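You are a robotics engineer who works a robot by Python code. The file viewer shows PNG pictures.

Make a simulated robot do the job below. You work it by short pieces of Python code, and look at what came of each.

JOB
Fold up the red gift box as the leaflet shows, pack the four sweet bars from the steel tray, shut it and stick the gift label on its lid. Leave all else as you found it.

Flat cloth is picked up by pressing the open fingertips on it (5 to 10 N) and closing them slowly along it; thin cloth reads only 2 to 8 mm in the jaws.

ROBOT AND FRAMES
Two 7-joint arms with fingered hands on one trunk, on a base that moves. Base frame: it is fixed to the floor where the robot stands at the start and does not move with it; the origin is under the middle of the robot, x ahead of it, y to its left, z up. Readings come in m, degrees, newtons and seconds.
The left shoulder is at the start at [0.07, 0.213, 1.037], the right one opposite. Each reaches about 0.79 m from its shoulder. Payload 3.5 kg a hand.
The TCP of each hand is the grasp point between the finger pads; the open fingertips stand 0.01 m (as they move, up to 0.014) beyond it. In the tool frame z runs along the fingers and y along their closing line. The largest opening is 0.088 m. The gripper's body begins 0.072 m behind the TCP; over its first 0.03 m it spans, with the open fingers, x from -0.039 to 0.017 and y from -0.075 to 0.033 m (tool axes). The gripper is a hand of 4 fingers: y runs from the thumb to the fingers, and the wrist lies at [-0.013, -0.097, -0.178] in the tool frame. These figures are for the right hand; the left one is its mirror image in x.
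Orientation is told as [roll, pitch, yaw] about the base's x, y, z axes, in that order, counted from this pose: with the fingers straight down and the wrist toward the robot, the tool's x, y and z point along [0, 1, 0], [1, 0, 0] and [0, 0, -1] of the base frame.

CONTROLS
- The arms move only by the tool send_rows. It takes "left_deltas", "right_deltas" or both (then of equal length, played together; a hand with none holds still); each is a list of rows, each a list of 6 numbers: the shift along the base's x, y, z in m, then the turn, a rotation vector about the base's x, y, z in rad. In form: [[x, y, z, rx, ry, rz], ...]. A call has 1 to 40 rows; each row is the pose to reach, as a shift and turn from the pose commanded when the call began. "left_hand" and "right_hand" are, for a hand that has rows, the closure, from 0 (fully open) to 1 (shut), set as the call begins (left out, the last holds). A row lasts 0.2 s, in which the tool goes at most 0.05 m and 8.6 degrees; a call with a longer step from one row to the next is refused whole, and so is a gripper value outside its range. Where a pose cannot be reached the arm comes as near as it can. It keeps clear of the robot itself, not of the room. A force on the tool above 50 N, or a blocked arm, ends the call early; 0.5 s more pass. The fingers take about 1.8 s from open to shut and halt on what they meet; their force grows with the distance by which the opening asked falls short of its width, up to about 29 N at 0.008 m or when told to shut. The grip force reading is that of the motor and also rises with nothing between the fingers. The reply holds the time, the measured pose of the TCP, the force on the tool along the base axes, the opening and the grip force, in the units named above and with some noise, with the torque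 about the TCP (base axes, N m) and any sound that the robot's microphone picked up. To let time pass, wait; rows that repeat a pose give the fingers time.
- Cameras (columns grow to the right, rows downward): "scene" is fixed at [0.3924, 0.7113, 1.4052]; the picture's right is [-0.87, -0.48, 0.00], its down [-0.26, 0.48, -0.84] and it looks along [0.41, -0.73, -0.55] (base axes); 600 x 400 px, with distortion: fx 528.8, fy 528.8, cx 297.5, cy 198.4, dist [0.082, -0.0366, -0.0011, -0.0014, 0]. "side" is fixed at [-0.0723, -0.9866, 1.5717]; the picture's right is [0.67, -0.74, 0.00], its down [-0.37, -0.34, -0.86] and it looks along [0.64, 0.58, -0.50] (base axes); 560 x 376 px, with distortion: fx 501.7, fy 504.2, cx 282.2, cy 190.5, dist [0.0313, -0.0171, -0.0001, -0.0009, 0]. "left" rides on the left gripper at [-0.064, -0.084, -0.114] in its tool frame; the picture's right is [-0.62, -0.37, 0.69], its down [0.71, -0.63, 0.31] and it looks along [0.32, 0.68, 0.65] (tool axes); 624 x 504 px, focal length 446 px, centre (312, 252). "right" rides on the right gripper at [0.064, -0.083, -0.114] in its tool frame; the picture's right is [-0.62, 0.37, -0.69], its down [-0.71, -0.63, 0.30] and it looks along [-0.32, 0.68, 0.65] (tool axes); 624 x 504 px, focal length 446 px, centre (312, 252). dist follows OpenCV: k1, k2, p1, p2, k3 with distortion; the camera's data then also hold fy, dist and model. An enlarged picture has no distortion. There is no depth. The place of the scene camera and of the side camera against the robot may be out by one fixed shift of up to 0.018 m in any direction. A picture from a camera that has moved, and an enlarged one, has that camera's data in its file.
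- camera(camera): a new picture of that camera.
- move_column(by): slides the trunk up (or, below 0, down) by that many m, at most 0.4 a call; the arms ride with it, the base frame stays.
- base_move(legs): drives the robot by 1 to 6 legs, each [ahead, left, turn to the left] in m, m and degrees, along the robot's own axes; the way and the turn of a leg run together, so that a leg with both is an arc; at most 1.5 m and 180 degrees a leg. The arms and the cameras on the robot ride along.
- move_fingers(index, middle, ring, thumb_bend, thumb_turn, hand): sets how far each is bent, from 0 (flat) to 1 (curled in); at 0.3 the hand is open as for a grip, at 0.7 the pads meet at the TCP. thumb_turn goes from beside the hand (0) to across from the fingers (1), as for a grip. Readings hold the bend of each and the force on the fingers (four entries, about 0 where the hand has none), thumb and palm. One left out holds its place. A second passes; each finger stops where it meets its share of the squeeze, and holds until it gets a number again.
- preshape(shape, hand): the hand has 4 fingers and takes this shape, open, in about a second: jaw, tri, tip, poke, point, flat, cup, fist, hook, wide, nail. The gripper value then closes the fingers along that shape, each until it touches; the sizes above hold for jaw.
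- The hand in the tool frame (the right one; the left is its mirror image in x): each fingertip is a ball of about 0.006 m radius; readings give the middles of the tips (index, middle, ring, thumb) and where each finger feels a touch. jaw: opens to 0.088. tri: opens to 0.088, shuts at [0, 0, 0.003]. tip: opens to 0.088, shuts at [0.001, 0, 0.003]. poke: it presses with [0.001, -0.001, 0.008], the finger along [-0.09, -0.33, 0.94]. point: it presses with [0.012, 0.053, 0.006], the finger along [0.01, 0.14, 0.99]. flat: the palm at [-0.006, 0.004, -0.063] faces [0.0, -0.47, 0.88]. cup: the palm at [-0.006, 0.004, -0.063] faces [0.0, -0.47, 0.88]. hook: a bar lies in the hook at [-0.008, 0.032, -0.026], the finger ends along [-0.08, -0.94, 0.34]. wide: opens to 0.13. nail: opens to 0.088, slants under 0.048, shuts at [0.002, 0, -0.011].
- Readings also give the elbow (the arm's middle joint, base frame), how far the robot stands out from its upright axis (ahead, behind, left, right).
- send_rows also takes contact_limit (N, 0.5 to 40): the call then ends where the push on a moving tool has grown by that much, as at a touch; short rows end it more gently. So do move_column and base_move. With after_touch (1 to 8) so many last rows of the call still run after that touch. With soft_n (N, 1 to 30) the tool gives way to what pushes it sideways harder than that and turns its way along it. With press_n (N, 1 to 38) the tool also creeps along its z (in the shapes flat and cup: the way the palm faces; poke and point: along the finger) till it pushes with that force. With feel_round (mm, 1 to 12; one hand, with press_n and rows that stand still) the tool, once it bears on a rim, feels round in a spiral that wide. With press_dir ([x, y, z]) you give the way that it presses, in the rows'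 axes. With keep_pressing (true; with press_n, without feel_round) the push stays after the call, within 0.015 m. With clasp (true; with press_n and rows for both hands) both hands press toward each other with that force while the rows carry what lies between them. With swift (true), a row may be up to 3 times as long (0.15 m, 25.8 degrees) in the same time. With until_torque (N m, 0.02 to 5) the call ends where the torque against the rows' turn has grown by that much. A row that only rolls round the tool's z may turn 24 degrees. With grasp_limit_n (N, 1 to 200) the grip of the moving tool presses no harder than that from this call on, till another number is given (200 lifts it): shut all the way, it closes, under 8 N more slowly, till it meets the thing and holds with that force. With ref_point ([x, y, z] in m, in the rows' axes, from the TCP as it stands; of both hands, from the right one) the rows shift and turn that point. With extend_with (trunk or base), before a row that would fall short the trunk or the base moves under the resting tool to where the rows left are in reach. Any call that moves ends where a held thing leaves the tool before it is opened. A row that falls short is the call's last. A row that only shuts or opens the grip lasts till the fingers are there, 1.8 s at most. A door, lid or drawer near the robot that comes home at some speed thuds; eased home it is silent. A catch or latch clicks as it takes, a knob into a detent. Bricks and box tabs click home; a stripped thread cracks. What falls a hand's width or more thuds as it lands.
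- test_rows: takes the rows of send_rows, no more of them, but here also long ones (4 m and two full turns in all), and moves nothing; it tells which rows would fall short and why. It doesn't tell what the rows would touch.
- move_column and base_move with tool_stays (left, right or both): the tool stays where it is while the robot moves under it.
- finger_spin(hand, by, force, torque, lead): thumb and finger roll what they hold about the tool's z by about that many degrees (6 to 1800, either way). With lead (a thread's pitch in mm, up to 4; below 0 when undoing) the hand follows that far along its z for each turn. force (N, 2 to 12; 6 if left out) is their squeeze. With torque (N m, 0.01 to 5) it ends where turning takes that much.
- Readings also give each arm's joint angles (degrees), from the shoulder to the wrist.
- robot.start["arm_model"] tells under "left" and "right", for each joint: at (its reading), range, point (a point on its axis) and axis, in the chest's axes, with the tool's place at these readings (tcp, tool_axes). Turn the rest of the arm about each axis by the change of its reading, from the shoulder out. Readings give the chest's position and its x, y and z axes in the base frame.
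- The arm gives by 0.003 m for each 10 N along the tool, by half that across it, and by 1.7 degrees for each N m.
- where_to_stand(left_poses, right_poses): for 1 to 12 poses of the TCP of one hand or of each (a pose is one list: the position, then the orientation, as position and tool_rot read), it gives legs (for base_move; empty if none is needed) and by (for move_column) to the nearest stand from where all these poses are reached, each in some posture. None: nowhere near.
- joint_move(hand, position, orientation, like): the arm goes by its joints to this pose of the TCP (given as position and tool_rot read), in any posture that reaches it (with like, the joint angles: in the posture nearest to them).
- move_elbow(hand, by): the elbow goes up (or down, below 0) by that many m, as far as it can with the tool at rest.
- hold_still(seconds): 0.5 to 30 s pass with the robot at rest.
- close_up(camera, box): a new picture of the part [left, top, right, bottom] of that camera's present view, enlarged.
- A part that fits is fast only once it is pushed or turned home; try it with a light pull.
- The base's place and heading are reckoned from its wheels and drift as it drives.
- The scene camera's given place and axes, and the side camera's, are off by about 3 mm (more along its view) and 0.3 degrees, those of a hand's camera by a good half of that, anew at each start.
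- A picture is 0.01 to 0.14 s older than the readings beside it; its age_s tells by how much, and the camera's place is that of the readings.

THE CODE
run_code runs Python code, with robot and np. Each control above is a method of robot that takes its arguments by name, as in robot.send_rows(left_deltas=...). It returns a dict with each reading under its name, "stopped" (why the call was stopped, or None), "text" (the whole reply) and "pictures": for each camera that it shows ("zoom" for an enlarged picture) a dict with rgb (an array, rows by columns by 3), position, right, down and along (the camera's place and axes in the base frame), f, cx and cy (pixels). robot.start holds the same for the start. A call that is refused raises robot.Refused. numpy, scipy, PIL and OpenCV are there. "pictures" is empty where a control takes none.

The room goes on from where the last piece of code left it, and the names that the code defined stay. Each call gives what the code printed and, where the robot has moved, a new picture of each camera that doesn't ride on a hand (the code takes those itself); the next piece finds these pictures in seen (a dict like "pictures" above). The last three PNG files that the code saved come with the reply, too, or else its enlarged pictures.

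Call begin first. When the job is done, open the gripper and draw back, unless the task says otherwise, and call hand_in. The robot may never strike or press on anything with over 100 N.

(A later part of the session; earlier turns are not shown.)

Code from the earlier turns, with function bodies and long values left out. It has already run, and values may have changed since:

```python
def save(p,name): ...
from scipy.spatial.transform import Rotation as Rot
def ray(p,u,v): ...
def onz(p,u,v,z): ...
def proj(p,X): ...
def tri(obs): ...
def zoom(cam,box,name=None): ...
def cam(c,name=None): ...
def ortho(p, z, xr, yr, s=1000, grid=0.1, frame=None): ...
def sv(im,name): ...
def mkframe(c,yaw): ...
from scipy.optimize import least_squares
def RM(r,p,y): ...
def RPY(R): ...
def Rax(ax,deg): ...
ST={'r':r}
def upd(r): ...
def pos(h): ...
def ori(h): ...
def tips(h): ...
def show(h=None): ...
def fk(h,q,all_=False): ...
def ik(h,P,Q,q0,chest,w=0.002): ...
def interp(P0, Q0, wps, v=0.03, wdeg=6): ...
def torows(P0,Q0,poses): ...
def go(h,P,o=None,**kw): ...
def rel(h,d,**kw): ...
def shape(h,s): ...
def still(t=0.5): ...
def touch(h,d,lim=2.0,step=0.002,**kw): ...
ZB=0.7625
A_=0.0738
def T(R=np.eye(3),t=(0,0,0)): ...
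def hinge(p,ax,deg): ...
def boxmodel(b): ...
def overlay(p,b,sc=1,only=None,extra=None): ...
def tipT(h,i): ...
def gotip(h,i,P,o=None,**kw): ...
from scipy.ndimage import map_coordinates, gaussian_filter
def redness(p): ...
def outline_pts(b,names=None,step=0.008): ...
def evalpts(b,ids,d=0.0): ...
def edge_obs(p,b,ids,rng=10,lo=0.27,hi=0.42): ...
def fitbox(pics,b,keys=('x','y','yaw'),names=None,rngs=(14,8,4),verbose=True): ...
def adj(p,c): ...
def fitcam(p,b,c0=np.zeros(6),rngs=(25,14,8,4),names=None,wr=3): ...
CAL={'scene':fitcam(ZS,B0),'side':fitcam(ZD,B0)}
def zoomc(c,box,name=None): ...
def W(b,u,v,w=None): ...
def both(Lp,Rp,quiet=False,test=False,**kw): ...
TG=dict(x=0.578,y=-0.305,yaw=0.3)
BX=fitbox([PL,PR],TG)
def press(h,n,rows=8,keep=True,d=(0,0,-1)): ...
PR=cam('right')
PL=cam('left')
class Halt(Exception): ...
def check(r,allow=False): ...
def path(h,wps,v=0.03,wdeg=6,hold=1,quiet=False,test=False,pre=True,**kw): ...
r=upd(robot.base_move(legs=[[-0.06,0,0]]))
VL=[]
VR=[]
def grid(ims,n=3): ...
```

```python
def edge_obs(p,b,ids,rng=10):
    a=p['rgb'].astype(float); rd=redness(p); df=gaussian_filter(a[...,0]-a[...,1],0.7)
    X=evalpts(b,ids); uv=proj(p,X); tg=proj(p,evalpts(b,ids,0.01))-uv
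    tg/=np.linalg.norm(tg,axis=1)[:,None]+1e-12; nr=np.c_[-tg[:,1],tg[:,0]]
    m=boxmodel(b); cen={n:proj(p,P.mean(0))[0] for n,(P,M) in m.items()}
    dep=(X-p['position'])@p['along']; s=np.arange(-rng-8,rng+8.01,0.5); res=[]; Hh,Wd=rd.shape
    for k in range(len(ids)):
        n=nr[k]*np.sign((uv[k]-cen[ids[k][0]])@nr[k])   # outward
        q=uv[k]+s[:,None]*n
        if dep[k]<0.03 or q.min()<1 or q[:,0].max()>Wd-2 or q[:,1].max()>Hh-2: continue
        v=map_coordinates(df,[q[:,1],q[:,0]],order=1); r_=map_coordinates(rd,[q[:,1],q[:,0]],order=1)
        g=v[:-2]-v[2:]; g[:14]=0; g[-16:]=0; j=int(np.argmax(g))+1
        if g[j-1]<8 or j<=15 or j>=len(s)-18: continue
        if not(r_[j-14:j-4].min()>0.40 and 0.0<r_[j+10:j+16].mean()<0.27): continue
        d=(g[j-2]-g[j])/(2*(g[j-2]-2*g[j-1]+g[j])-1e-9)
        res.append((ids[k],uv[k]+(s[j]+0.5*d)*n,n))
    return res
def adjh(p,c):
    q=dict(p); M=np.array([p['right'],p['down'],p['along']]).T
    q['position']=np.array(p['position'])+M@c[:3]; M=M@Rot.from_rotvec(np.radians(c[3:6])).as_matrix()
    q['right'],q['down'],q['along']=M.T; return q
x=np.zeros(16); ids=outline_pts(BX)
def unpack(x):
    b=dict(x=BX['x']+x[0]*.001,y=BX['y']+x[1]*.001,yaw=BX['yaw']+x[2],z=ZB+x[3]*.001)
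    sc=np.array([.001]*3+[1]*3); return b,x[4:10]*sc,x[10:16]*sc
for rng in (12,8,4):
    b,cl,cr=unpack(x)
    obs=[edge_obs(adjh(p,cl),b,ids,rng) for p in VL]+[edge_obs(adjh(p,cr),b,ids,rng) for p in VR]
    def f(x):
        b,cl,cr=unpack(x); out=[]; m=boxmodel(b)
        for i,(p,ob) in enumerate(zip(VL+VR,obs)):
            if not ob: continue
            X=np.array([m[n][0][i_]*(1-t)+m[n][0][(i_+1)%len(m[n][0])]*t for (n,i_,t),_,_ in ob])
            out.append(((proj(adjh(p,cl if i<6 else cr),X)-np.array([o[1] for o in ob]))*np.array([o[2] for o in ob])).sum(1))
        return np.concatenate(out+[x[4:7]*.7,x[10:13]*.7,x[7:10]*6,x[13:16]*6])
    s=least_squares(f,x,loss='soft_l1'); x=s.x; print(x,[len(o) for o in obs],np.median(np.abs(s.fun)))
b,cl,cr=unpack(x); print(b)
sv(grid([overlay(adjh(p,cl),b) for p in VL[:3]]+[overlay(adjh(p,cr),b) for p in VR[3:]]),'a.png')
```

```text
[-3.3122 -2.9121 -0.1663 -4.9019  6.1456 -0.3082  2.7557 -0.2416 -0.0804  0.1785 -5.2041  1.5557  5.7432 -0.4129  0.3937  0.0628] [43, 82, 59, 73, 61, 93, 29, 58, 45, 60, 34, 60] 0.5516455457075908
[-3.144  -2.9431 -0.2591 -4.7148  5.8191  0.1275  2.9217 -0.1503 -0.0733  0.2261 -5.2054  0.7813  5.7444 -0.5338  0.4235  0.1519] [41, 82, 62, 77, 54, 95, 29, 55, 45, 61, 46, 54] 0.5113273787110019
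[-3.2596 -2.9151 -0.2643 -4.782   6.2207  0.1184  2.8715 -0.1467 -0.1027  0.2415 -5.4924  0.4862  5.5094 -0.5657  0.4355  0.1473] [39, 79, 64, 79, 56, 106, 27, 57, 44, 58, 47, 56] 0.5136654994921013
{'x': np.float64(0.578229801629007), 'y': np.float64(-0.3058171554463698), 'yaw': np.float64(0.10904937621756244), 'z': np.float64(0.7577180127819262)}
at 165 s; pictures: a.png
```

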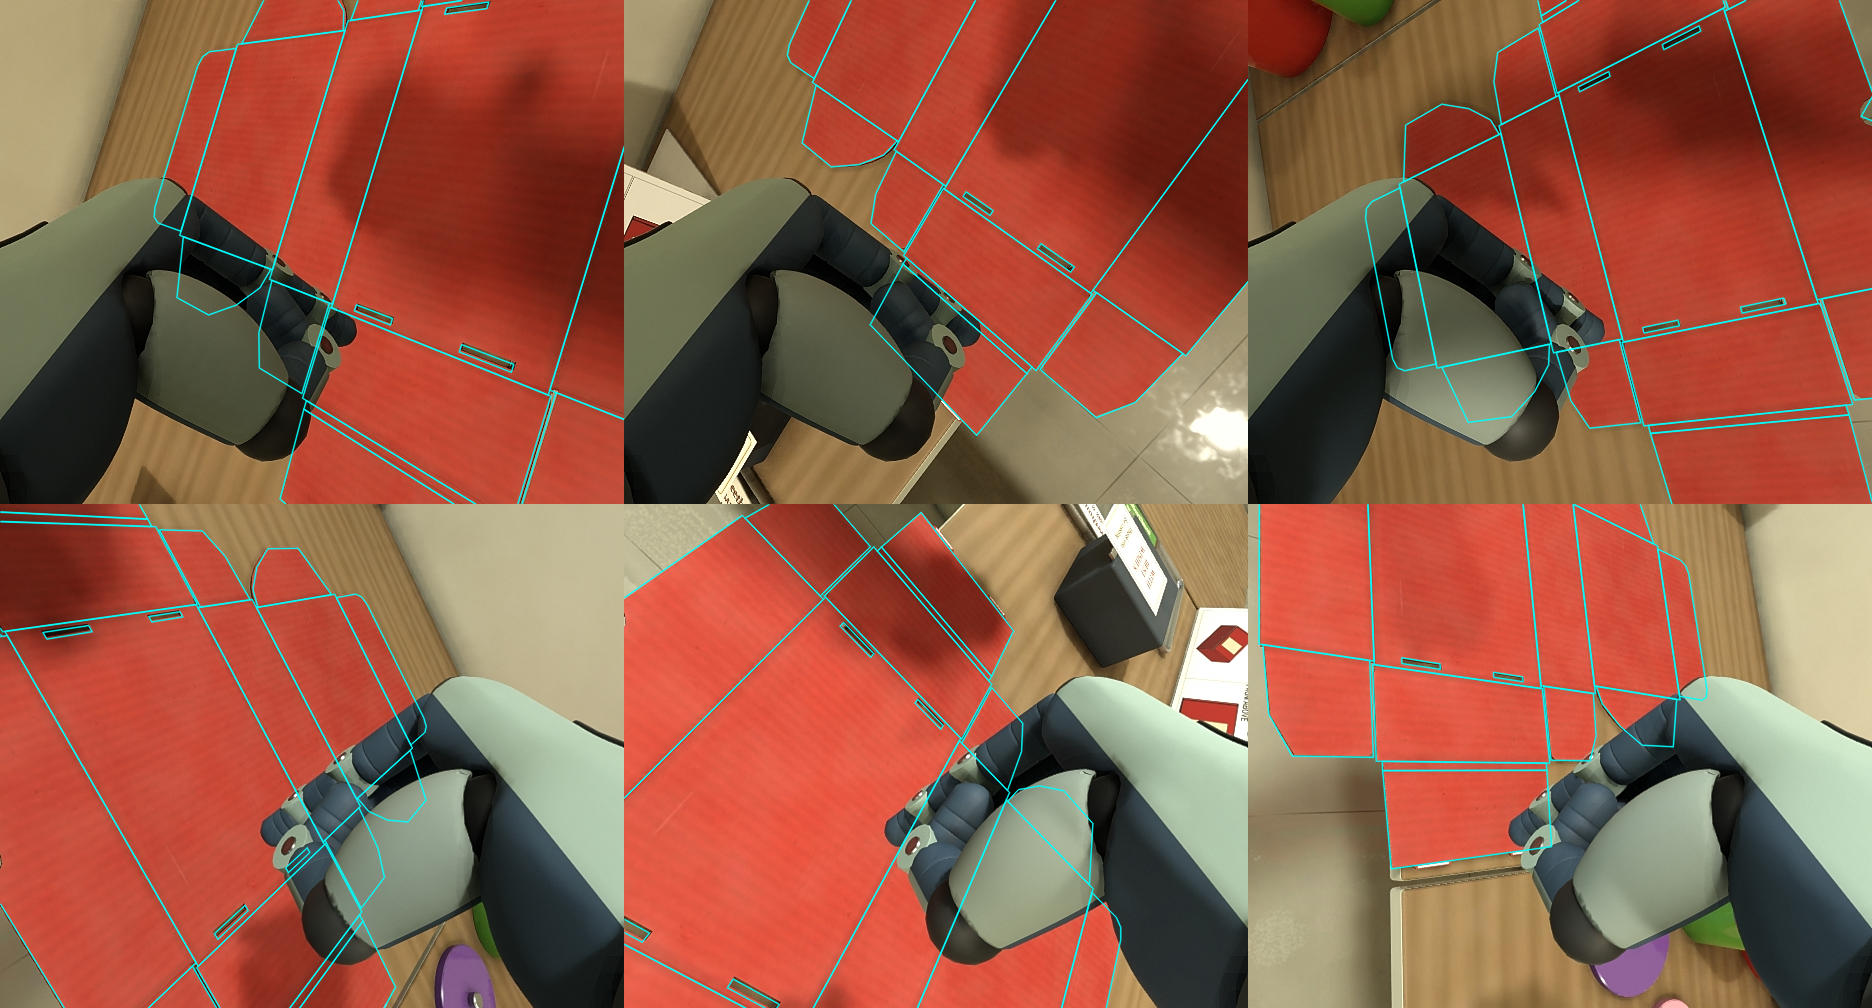

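```python
ZB=0.7628
def unpack(x):
    b=dict(x=BX['x']+x[0]*.001,y=BX['y']+x[1]*.001,yaw=BX['yaw']+x[2],z=ZB)
    sc=np.array([.001]*3+[1]*3); return b,x[4:10]*sc,x[10:16]*sc
x[3]=0
s=least_squares(f,x,loss='soft_l1'); x=s.x; print(x,np.median(np.abs(s.fun)))
b,cl,cr=unpack(x); print(b); BX={k:float(v) for k,v in b.items()}
CAL['left']=cl;CAL['right']=cr
def cam(c,name=None):
    p=robot.camera(camera=c)['pictures'][c]
    if name: save(p,name)
    return adjh(p,CAL[c]) if c in('left','right') else adj(p,CAL[c])
def zoomc(c,box,name=None): 
    p=zoom(c,box,name); return adjh(p,CAL[c]) if c in('left','right') else adj(p,CAL[c])
go('left',(0.45,0.10,0.95),(0,10,0),v=0.04,wdeg=8,quiet=True)
go('right',(0.42,-0.62,0.90),(0,10,30),v=0.04,wdeg=8,quiet=True)
z1=zoom('scene',[280,110,560,295]); z2=zoom('side',[170,210,400,365])
CAL['scene']=fitcam(z1,BX,np.r_[0,0,0.008,0,0,0],wr=6); CAL['side']=fitcam(z2,BX,np.r_[0,0,0.008,0,0,0],wr=6)
sv(overlay(adj(z1,CAL['scene']),BX),'a.png'); sv(overlay(adj(z2,CAL['side']),BX),'b.png')
```

```text
[-3.0414 -3.0541 -0.275  -7.2684  2.3916 -0.184  -0.9616 -0.065  -0.0142  0.2037 -2.1691  0.1129  1.4116 -0.5424  0.407   0.1902] 0.6372898884062602
{'x': np.float64(0.5784479676477708), 'y': np.float64(-0.3059561534489009), 'yaw': np.float64(0.09834992737722226), 'z': 0.7628}
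cam [ 0.0101 -0.0006  0.0124  0.4037  0.0086 -0.5031] 189 0.23295366316045604
cam [ 0.0016  0.0102  0.0031  0.0784 -0.1307 -0.5041] 101 0.15648235308256528
at 168 s; pictures: scene, side, a.png, b.png
```

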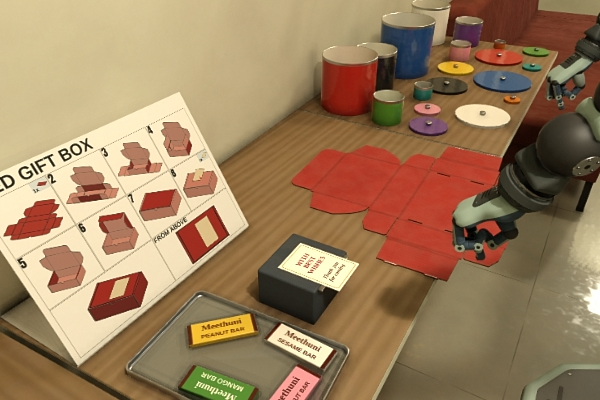

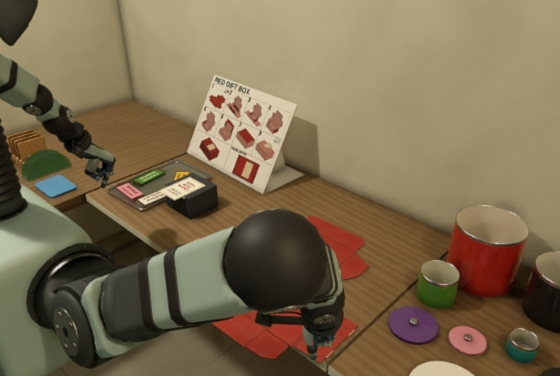

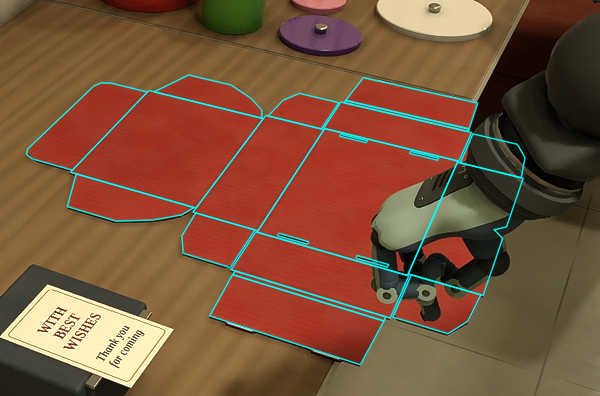

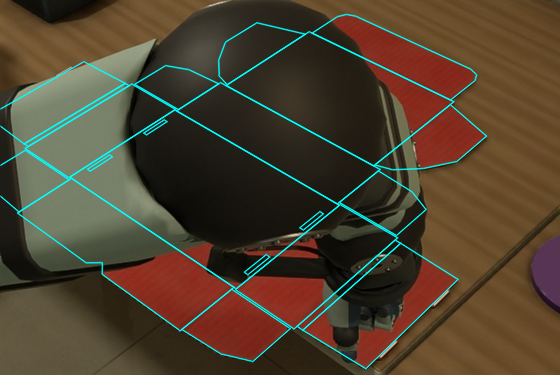

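```python
shape('left','jaw'); shape('right','flat'); upd(robot.send_rows(left_deltas=[[0]*6]*3,right_deltas=[[0]*6]*3,left_hand=0,right_hand=0))
def hold_floor(h,u,v,o,n=9,z0=0.10):
    go(h,W(BX,u,v,z0),o,v=0.04,wdeg=8,quiet=True)
    go(h,W(BX,u,v,0.020),o,quiet=True)
    r=touch(h,(0,0,-0.014),2.5,step=0.001); return press(h,n)
hold_floor('left',0.012,0.0,(0,-2,-80))
Qs=RM(0,0,40); tt=Qs@tipT('right',1)
path('right',[(W(BX,-0.175,-0.15,0.04)-tt,Qs),(W(BX,-0.175,-0.06,-0.025)-tt,Qs),(W(BX,-0.128,-0.035,-0.025)-tt,Qs)],v=0.02); print(tips('right'))
PR=cam('right');PL=cam('left')
sv(np.hstack([overlay(PL,BX),overlay(PR,BX)]),'b.png')
zoom('scene',[340,130,600,303],'a.png');
```

```text
left p [0.5941, -0.3039, 0.7711] rot [0.0, -1.8, -80.5] F [-0.3, 3.6, 9.9] w 0.0792 ff [0.0, 3.9, 0.1, 0.1, 5.6, 0.0] q [101, -1, 16, 71, -24, -20, -68]
left joints allow a turn about the tool's z of: [50.0, -130.0]
right hand would fall short: row 7, 8, 9, 10 (row 7: joint 4 at its end (1 is at the shoulder); short by 0.01 m and 1.0 degrees; another posture of the arm reaches the last pose; with extend_with the robot looks for a place from which the rows are in reach)
right fingertips at the last pose, as now bent (base frame): [[0.432, -0.334, 0.736], [0.451, -0.341, 0.734], [0.458, -0.36, 0.738], [0.392, -0.335, 0.758]]
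Traceback (most recent call last):
  File "code26", line 9, in <module>
    path('right',[(W(BX,-0.175,-0.15,0.04)-tt,Qs),(W(BX,-0.175,-0.06,-0.025)-tt,Qs),(W(BX,-0.128,-0.035,-0.025)-tt,Qs)],v=0.02); print(tips('right'))
    ~~~~^^^^^^^^^^^^^^^^^^^^^^^^^^^^^^^^^^^^^^^^^^^^^^^^^^^^^^^^^^^^^^^^^^^^^^^^^^^^^^^^^^^^^^^^^^^^^^^^^^^^^^^^^^^^^^^^^^^^^^^
  File "code23", line 14, in path
    if not ok: print(rr['text']); raise Halt('not reachable')
                                  ^^^^^^^^^^^^^^^^^^^^^^^^^^^
Halt: not reachable
at 181 s; pictures: scene, side
```

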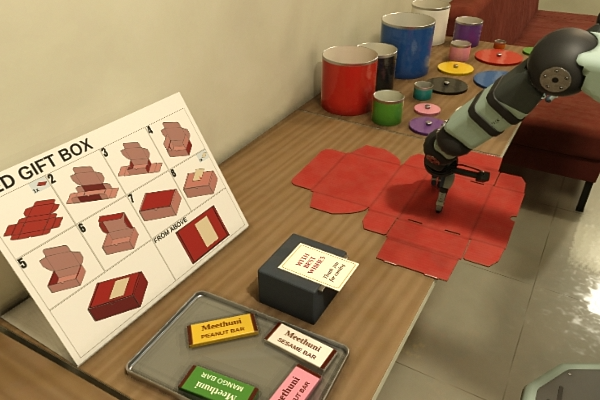

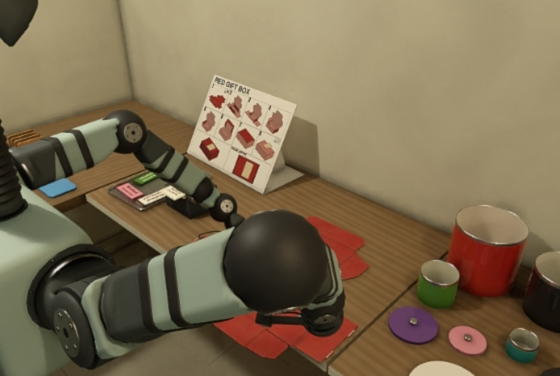

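```python
for yaw,pt,vv in [(40,0,-0.035),(55,0,-0.035),(40,0,0.02),(30,-8,0.02),(55,-8,0.02),(70,0,0.02)]:
    Qs=RM(0,pt,yaw); tt=Qs@tipT('right',1)
    print(yaw,pt,vv,end=' ')
    path('right',[(W(BX,-0.11,-0.10,0.04)-tt,Qs),(W(BX,-0.158,vv,0.02)-tt,Qs),(W(BX,-0.158,vv,-0.025)-tt,Qs),(W(BX,-0.128,vv,-0.025)-tt,Qs),(W(BX,-0.128,vv,0.02)-tt,Qs),(W(BX,-0.08,vv,0.06)-tt,Qs)],v=0.02,test=True)
```

```text
40 0 -0.035 every row is in reach
55 0 -0.035 every row is in reach
40 0 0.02 every row is in reach
30 -8 0.02 right hand would fall short: row 19 (row 19: joint 5, 7 at its end (1 is at the shoulder); short by 0.01 m and 0.0 degrees; another posture of the arm reaches the last pose; with extend_with the robot looks for a place from which the rows are in reach)
55 -8 0.02 every row is in reach
70 0 0.02 every row is in reach
at 184 s; pictures: scene, side
```

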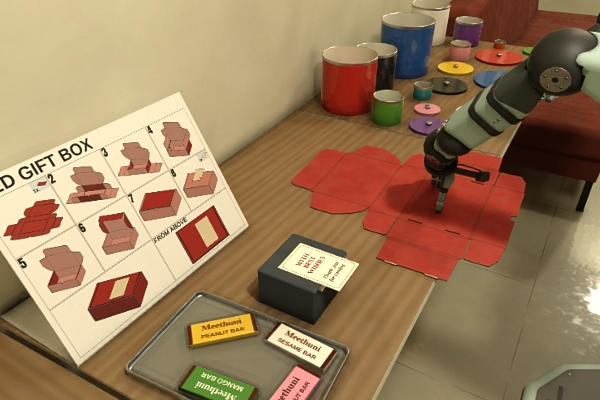

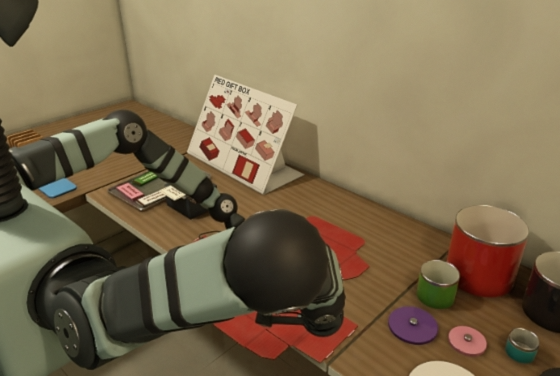

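```python
Qs=RM(0,0,40); tt=Qs@tipT('right',1); vv=-0.035
path('right',[(W(BX,-0.11,-0.10,0.04)-tt,Qs),(W(BX,-0.163,vv,0.02)-tt,Qs),(W(BX,-0.163,vv,-0.025)-tt,Qs),(W(BX,-0.135,vv,-0.025)-tt,Qs)],v=0.02); print(tips('right'))
def fpt(th,rho=0.055,d=0.0115):
    t=np.radians(th); return W(BX,-A_-rho*np.cos(t)-d*np.sin(t),vv,0.0015+rho*np.sin(t)-d*np.cos(t))
for th in (0,15,30,45):
    path('right',[(fpt(th)-tt,Qs)],v=0.006,hold=2,quiet=True); print(th,ST['r']['right_finger forces'],ST['r']['right_ft_force'],ST['r']['left_ft_force'])
PR=cam('right');PL=cam('left')
sv(np.hstack([overlay(PL,BX),overlay(PR,dict(BX,f=45))]),'b.png')
z=zoomc('scene',[340,130,600,303]); sv(overlay(z,dict(BX,f=45)),'a.png')
```

```text
right p [0.3694, -0.3911, 0.7184] rot [-0.1, 0.0, 40.0] F [-2.4, 0.6, -0.1] w 0.0 ff [0.0, 0.0, 2.4, 0.1, 0.0, 0.1] q [87, 33, 28, 130, -15, 51, -88]
right joints allow a turn about the tool's z of: [20.0, -150.0]
[[ 0.4244 -0.3329  0.7364]
 [ 0.4432 -0.3406  0.7345]
 [ 0.4487 -0.3591  0.7369]
 [ 0.3843 -0.3343  0.7577]]
0 [0.0, 0.0, 4.3, 0.0, 0.0, 0.0] [-2.5, -2.3, -3.2] [2.0, -0.2, 9.8]
15 [0.1, 0.0, 3.7, 0.0, 0.0, 0.0] [-2.3, -0.5, -3.2] [4.4, -0.5, 8.2]
30 [0.1, 0.0, 4.2, 0.2, 0.1, 0.0] [-2.1, -1.0, -3.5] [3.2, 0.5, 8.4]
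45 [0.0, 0.0, 3.1, 0.1, 0.0, 0.1] [-1.2, -0.4, -2.6] [3.4, 2.0, 8.4]
at 198 s; pictures: scene, side, b.png, a.png
```

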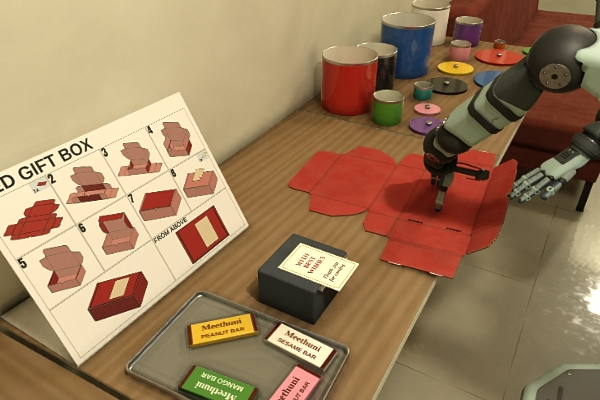

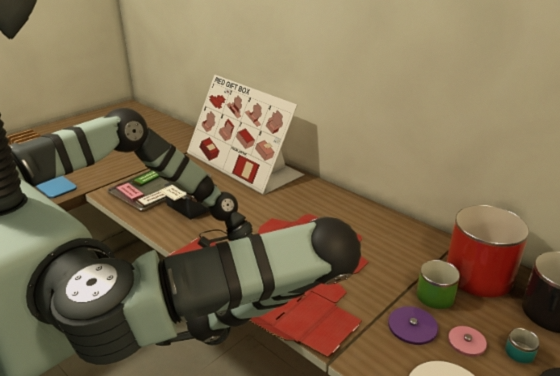

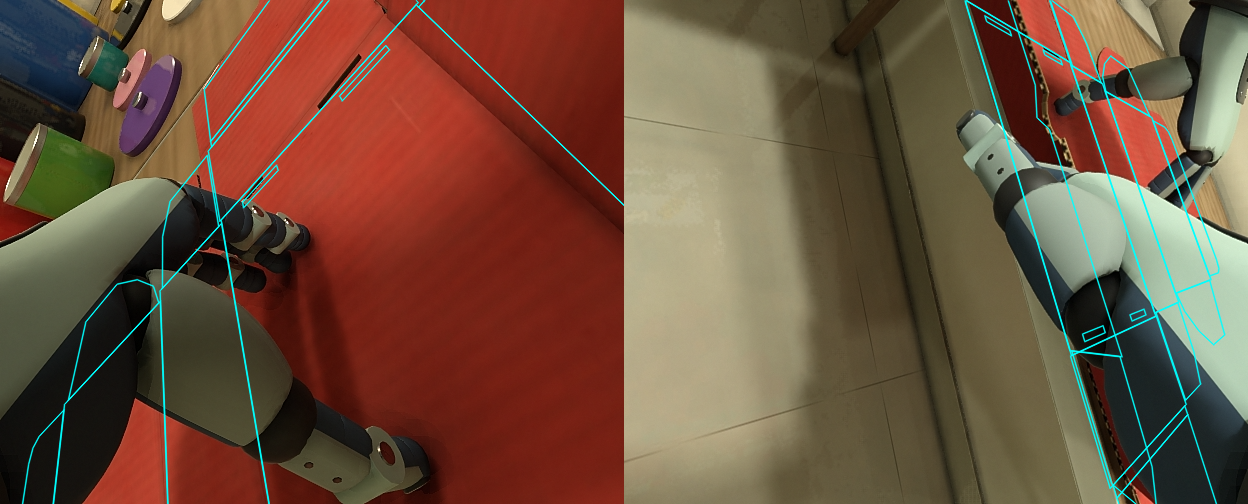

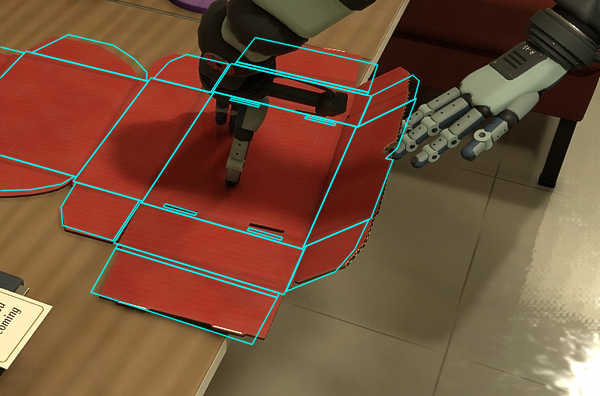

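```python
press('left',15)
def look(b,keys,names=None,box=[300,110,560,283],name='a.png',hands=(),rngs=(14,8,4)):
    z=zoomc('scene',box); ps=[z]+[cam(h) for h in hands]
    b=fitbox(ps,b,keys,names,rngs) if keys else b
    sv(overlay(z,b),name); 
    if hands: sv(np.hstack([overlay(p,b) for p in ps[1:]]),'b.png')
    return b
BX=look(dict(BX,f=45,yaw=3),('x','y','yaw','f'))
for th in (60,75,90):
    path('right',[(fpt(th)-tt,Qs)],v=0.006,hold=2,quiet=True); print(th,ST['r']['right_finger forces'],ST['r']['right_ft_force'],ST['r']['left_ft_force'])
BX=look(dict(BX,f=90),('x','y','yaw','f'),name='b.png')
for th in (85,80,75,70,65,60,55,50,45,40):
    path('right',[(fpt(th)-tt,Qs)],v=0.006,hold=2,quiet=True); print(th,ST['r']['right_finger forces'])
    if max(ST['r']['right_finger forces'])<0.25: break
BX=look(dict(BX,f=th),('x','y','yaw','f'),name='c.png')
```

```text
left p [0.5956, -0.304, 0.7703] rot [0.4, -1.6, -80.2] F [1.7, 1.9, 17.1] w 0.0774 ff [0.1, 2.9, 0.1, 0.0, 13.8, 0.1] q [99, -1, 16, 69, -23, -19, -68]
left joints allow a turn about the tool's z of: [40.0, -130.0]
fit {'x': 0.5855, 'y': -0.3092, 'yaw': 4.0967, 'f': 46.4827} n [188] med 0.23
60 [0.0, 0.1, 4.5, 0.0, 0.0, 0.0] [-3.0, 1.1, -3.9] [3.1, -2.3, 15.1]
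75 [0.1, 0.1, 3.9, 0.0, 0.0, 0.0] [-2.5, 0.1, -2.6] [2.9, -0.5, 14.0]
90 [0.0, 0.0, 3.7, 0.0, 0.0, 0.0] [-3.9, -0.4, -1.1] [3.2, 0.0, 15.0]
fit {'x': 0.5892, 'y': -0.311, 'yaw': 6.4283, 'f': 84.8096} n [162] med 0.36
85 [0.1, 0.1, 3.2, 0.1, 0.0, 0.0]
80 [0.1, 0.0, 4.0, 0.1, 0.1, 0.0]
75 [0.0, 0.0, 2.3, 0.0, 0.0, 0.1]
70 [0.0, 0.1, 1.4, 0.1, 0.0, 0.1]
65 [0.0, 0.0, 1.0, 0.1, 0.1, 0.0]
60 [0.0, 0.1, 0.3, 0.0, 0.0, 0.1]
55 [0.0, 0.1, 0.1, 0.0, 0.1, 0.0]
fit {'x': 0.5905, 'y': -0.3114, 'yaw': 6.7528, 'f': 59.4745} n [181] med 0.25
at 217 s; pictures: scene, side, a.png, b.png, c.png
```

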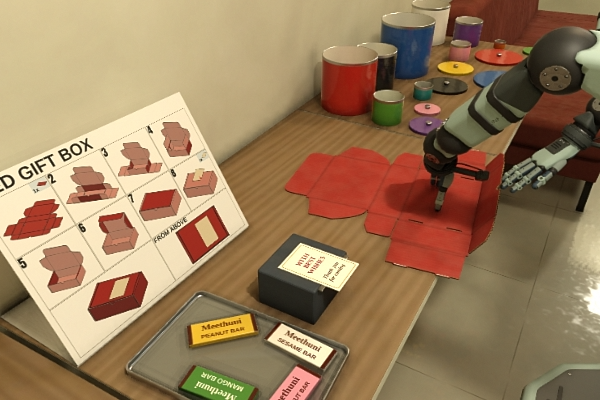

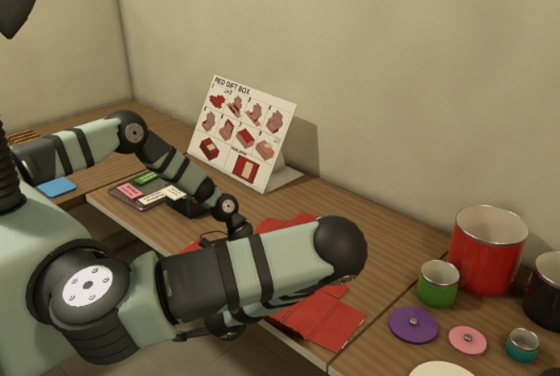

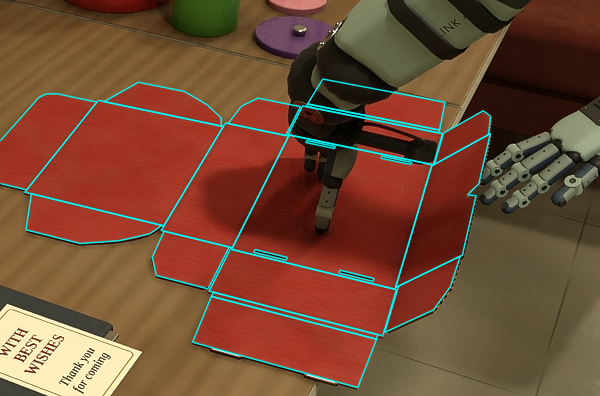

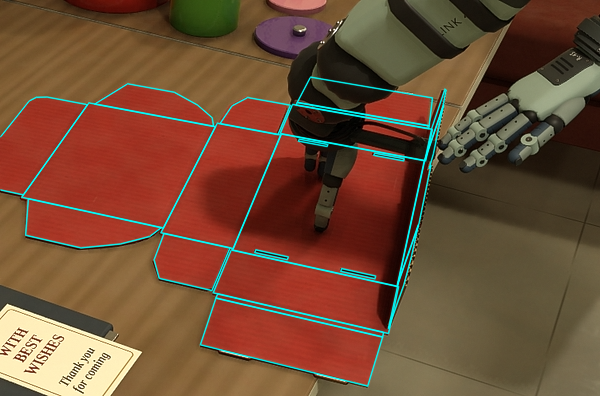

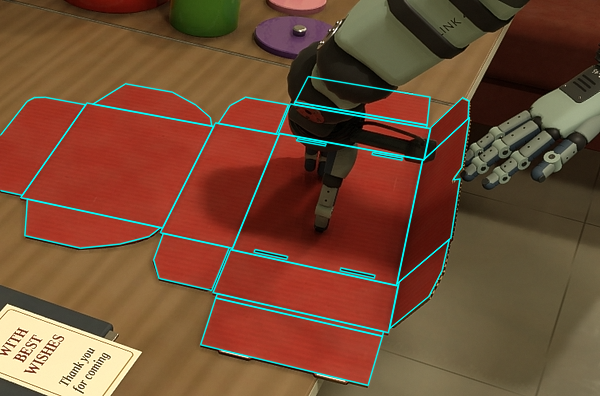

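```python
rel('left',(0,0,0.01),quiet=True)
hold_floor('left',0.015,-0.01,(0,0.7,-80),n=15,z0=0.02)
vv=0.025
path('right',[(fpt(45)-tt,Qs)],v=0.01,quiet=True)
for th in (70,90,105,114):
    path('right',[(fpt(th)-tt,Qs)],v=0.006,hold=2,quiet=True); print(th,ST['r']['right_finger forces'],ST['r']['right_ft_force'],ST['r']['left_finger forces'])
BX=look(dict(BX,f=114),('x','y','yaw','f'),name='b.png')
path('right',[(fpt(95)-tt,Qs),(fpt(65)-tt,Qs)],v=0.006,quiet=True)
BX=look(dict(BX,f=85),('x','y','yaw','f'),name='c.png')
```

```text
left p [0.607, -0.3198, 0.7703] rot [0.5, -1.1, -80.4] F [-4.1, 4.5, 16.3] w 0.0821 ff [0.0, 16.0, 0.0, 0.1, 0.2, 0.0] q [97, -4, 17, 63, -22, -22, -66]
left joints allow a turn about the tool's z of: [30.0, -120.0]
70 [0.0, 0.0, 1.8, 0.1, 0.0, 0.0] [-1.2, -0.7, -0.6] [0.0, 14.4, 0.1, 0.0, 0.2, 0.0]
90 [0.0, 0.0, 3.6, 0.0, 0.1, 0.1] [-3.0, -0.6, -2.7] [0.1, 14.5, 0.0, 0.0, 0.6, 0.0]
105 [0.0, 0.0, 3.0, 0.0, 0.0, 0.0] [-2.7, -1.5, 0.3] [0.1, 13.7, 0.0, 0.1, 0.7, 0.0]
114 [0.1, 0.0, 3.9, 0.0, 0.0, 0.1] [-2.0, -2.7, 1.5] [0.1, 14.1, 0.0, 0.1, 0.1, 0.0]
fit {'x': 0.593, 'y': -0.3119, 'yaw': 6.2026, 'f': 99.3855} n [203] med 0.4
fit {'x': 0.5935, 'y': -0.3119, 'yaw': 6.243, 'f': 76.5345} n [190] med 0.25
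at 238 s; pictures: scene, side, b.png, c.png
```

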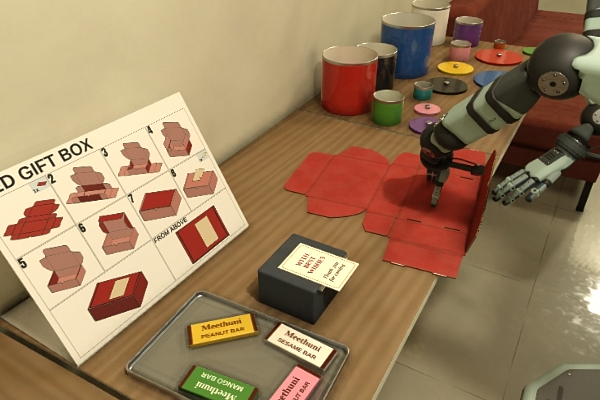

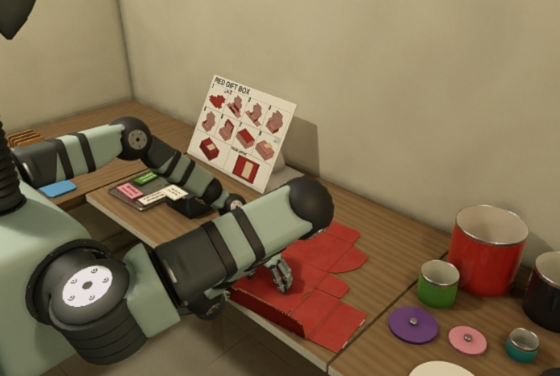

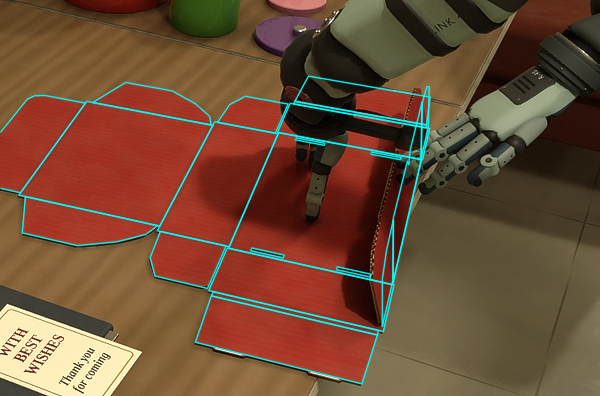

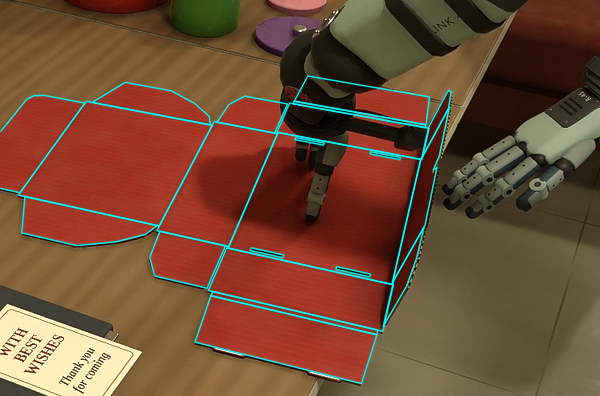

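```python
for th in (90,105,115,127):
    path('right',[(fpt(th)-tt,Qs)],v=0.006,hold=2,quiet=True); print(th,ST['r']['right_finger forces'],ST['r']['right_ft_force'],ST['r']['left_finger forces'])
look(dict(BX,f=122),(),name='b.png')
path('right',[(fpt(100)-tt,Qs),(fpt(70)-tt,Qs)],v=0.006,quiet=True)
BX=look(dict(BX,f=87),('x','y','yaw','f'),name='c.png')
```

```text
90 [0.0, 0.0, 1.8, 0.0, 0.0, 0.0] [-1.5, 0.1, -1.1] [0.0, 13.8, 0.0, 0.1, 0.4, 0.1]
105 [0.1, 0.1, 3.4, 0.0, 0.0, 0.0] [-2.5, -1.8, -0.4] [0.0, 15.0, 0.0, 0.0, 0.3, 0.0]
115 [0.0, 0.1, 2.9, 0.1, 0.0, 0.0] [-2.6, -0.7, 1.0] [0.1, 13.6, 0.0, 0.0, 0.7, 0.0]
127 [0.0, 1.2, 1.9, 0.1, 0.0, 0.1] [-1.0, -1.9, 3.1] [0.0, 13.6, 0.0, 0.0, 0.4, 0.1]
fit {'x': 0.5927, 'y': -0.3117, 'yaw': 6.0874, 'f': 88.3805} n [189] med 0.4
at 248 s; pictures: scene, side, b.png, c.png
```

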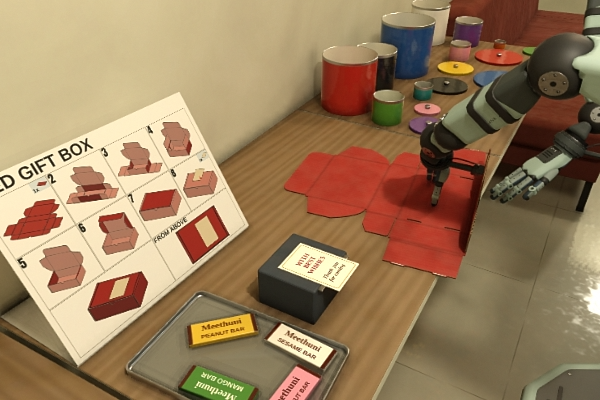

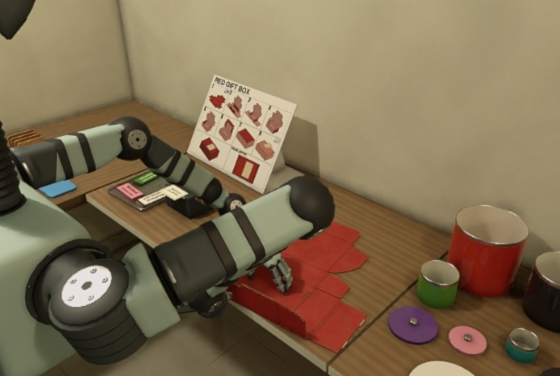

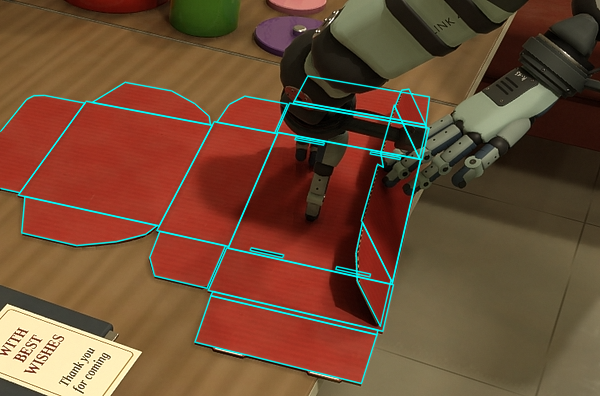

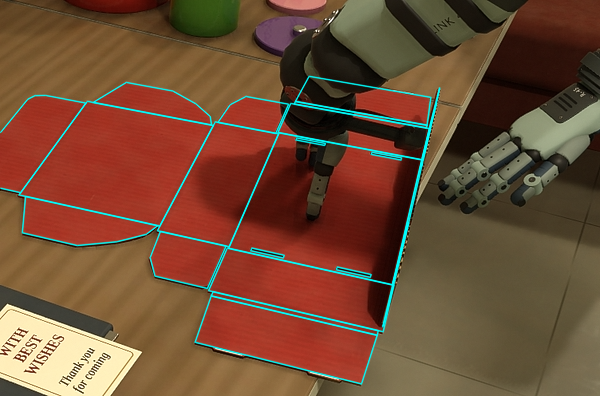

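```python
rel('left',(0,0,0.12),quiet=True)
path('right',[(pos('right')+[0,0,0.06],None),(np.array([0.52,-0.55,0.90]),RM(0,0,50))],quiet=True)
go('left',(0.52,-0.18,0.90),(0,0,-60),quiet=True)
r=upd(robot.base_move(legs=[[0.14,0,0]])); print(r['robot x, y, heading'],r['stopped'])
shape('right','nail'); upd(robot.send_rows(right_deltas=[[0]*6]*3,right_hand=0.45)); print(ST['r']['right_fingertips'],ST['r']['right_bend'])
r=upd(robot.move_fingers(index=0.0,hand='right')); print(ST['r']['right_fingertips'],ST['r']['right_bend'])
still(); show()
BX=look(BX,('x','y','yaw','f'),hands=('left','right'))
gotip('right',3,W(BX,0.176,-0.166,0.03),(0,0,62),test=True)
```

```text
[0.2022, -0.3012, 0.1] None
[[-0.0007, 0.0292, -0.0096], [-0.0081, -0.0023, -0.0385], [-0.0207, -0.0062, -0.0456], [0.0013, -0.0306, -0.0112]] [0.55, 0.93, 0.95, 0.38, 1.0]
[[0.008, 0.0596, -0.0099], [-0.0081, -0.0023, -0.0385], [-0.0207, -0.0062, -0.0456], [0.0013, -0.0306, -0.0112]] [0.25, 0.93, 0.95, 0.38, 1.0]
left p [0.6584, -0.1812, 0.902] rot [0.0, -0.1, -59.9] F [-0.6, -0.3, 0.3] w 0.0826 ff [0.0, 0.0, 0.0, 0.1, 0.0, 0.0] q [136, 15, 6, 117, -20, -4, -64]
right p [0.6599, -0.5506, 0.9001] rot [0.3, -0.2, 50.0] F [-0.3, 0.2, 0.0] w 0.0847 ff [0.1, 0.0, 0.1, 0.1, 0.1, 0.1] q [137, 58, 21, 116, 19, -10, -87]
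fit {'x': 0.5935, 'y': -0.3129, 'yaw': 6.2465, 'f': 87.9899} n [201, 52, 60] med 0.62
every row is in reach
at 262 s; pictures: scene, side, a.png, b.png
```

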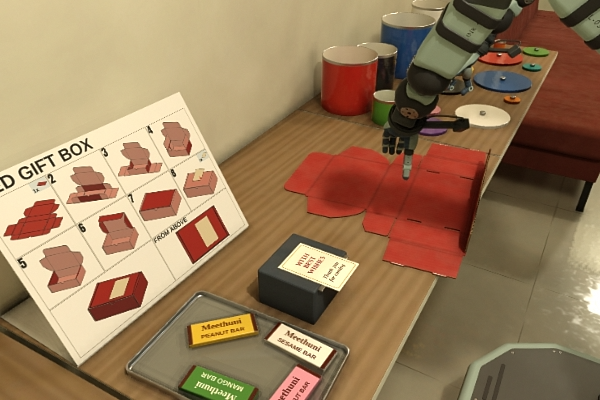

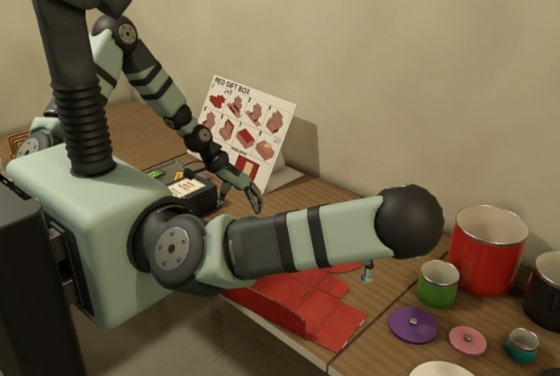

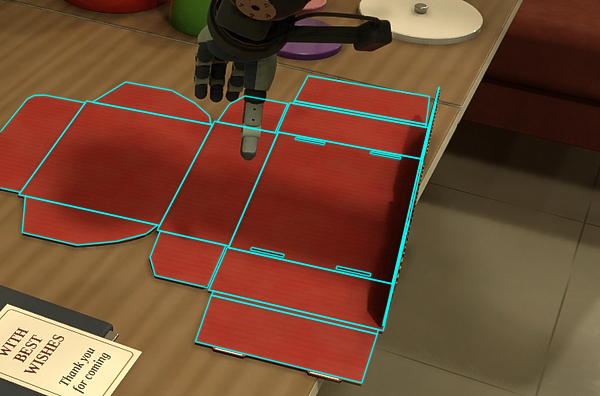

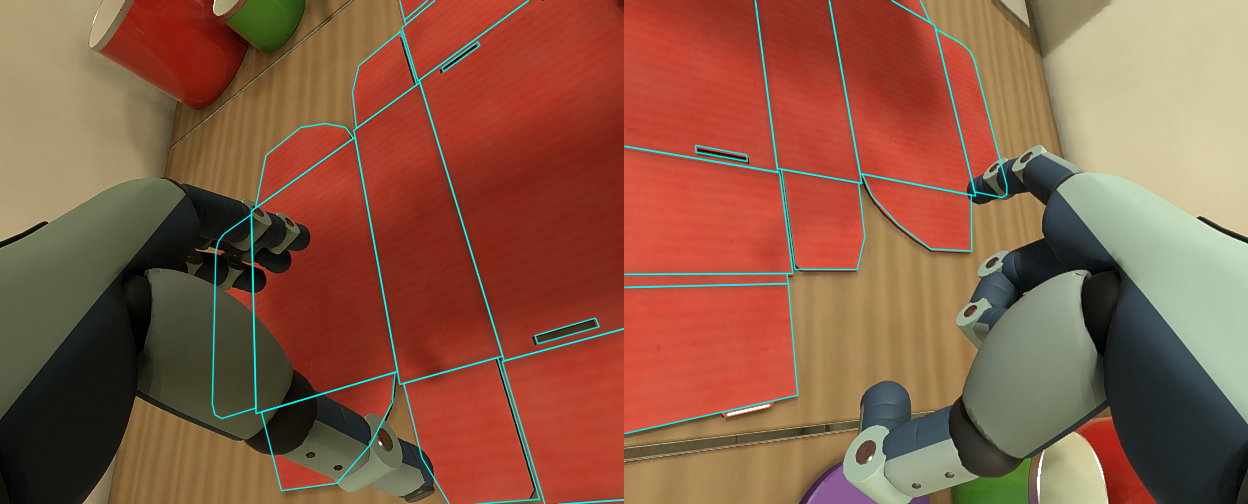

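```python
print(ST['r']['right_fingertips'],ST['r']['right_bend'])
hold_floor('left',0.005,0.0,(0,-0.8,-70),n=15,z0=0.12)
Qn=RM(0,0,62)
gotip('right',3,W(BX,0.174,-0.169,0.09),Qn,quiet=True)
gotip('right',3,W(BX,0.174,-0.169,0.02),Qn,quiet=True)
touch('right',(0,0,-0.018),2.2,step=0.001); show('right'); print(tips('right'))
look(BX,(),hands=('left','right'));
```

```text
[[0.0096, 0.0678, -0.0132], [-0.0081, -0.0023, -0.0385], [-0.0207, -0.0062, -0.0456], [0.0013, -0.0306, -0.0112]] [0.15, 0.93, 0.95, 0.38, 1.0]
left p [0.598, -0.3126, 0.771] rot [0.3, -2.1, -69.8] F [-2.4, 4.8, 16.7] w 0.0805 ff [0.0, 10.2, 0.0, 0.0, 6.5, 0.1] q [110, -3, 16, 110, -21, 17, -67]
left joints allow a turn about the tool's z of: [110.0, -110.0]
right p [0.8005, -0.4341, 0.756] rot [-0.2, 0.3, 62.2] F [-0.1, -0.4, 1.5] w 0.0972 ff [0.0, 0.0, 0.0, 0.0, 1.2, 0.0] q [91, 20, 35, 60, -1, -26, -83]
STOPPED stopped in row 13 (right hand): the force on the tool changed by as much as was asked; the commanded pose now lies on the row's line, as far along as the tool got
right joints allow a turn about the tool's z of: [120.0, -30.0] | stopped in row 13 (right hand): the force on the tool changed by as much as was asked; the commanded pose now lies on the row's line, as far along as the tool got
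[[ 0.8286 -0.3587  0.7775]
 [ 0.8066 -0.4397  0.7945]
 [ 0.8159 -0.449   0.8017]
 [ 0.785  -0.4617  0.7671]]
at 278 s; pictures: scene, side, a.png, b.png
```

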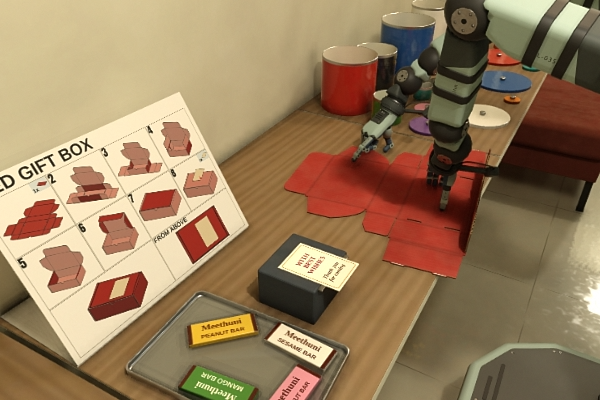

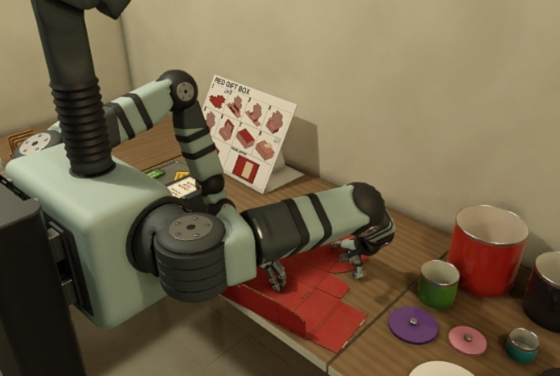

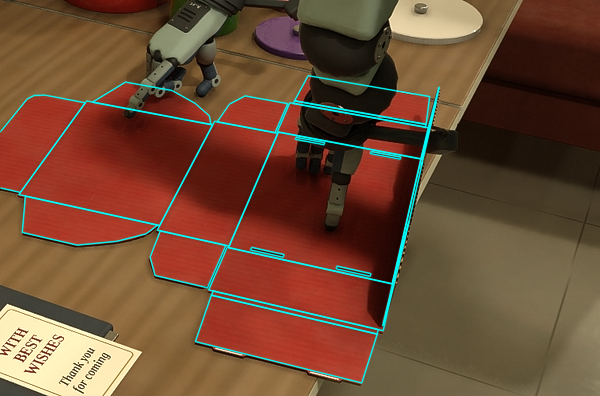

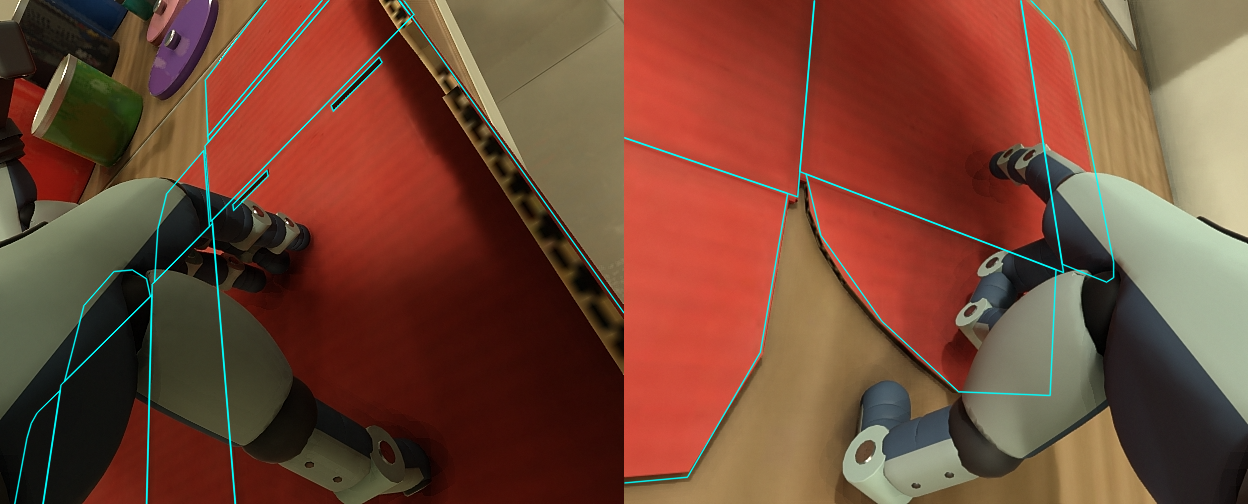

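```python
dn=np.array([np.cos(np.radians(62)),np.sin(np.radians(62)),0])
press('right',3,keep=False)
ims=[]
for k,dd in enumerate([0.008,0.004,0.004,0.004]):
    r=upd(robot.send_rows(right_deltas=[np.r_[dn*dd*(i+1)/4,0,0,0].tolist() for i in range(4)]+[np.r_[dn*dd,0,0,0].tolist()]*2,press_n=3,press_dir=[0,0,-1]))
    print(k,r['right_ft_force'],r['right_finger forces'],tips('right')[3],r['left_ft_force'],r['stopped'])
    ims.append(zoom('right',[160,270,400,464])['rgb'])
    if np.hypot(*r['right_ft_force'][:2])>7: break
sv(grid(ims,2),'a.png')
```

```text
right p [0.8004, -0.4339, 0.7559] rot [-0.3, 0.4, 62.3] F [-0.2, 0.0, 3.2] w 0.0972 ff [0.0, 0.0, 0.0, 0.0, 3.0, 0.0] q [91, 20, 35, 60, -1, -26, -83]
right joints allow a turn about the tool's z of: [120.0, -30.0]
0 [0.1, -0.1, 3.4] [0.0, 0.0, 0.0, 0.0, 2.8, 0.0] [ 0.7903 -0.4542  0.7675] [-1.0, 2.7, 15.4] None
1 [-0.3, -0.3, 2.8] [0.0, 0.0, 0.1, 0.0, 2.9, 0.0] [ 0.7936 -0.4505  0.7675] [-1.1, 2.7, 14.8] None
2 [-0.3, -1.8, 3.6] [0.0, 0.0, 0.0, 0.0, 3.2, 0.0] [ 0.7931 -0.4478  0.7674] [-0.3, 2.5, 14.5] None
3 [-1.7, -4.2, 3.8] [0.0, 0.1, 0.1, 0.0, 5.5, 0.0] [ 0.7934 -0.4463  0.7663] [0.1, 1.9, 14.8] None
at 288 s; pictures: scene, side, a.png
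```

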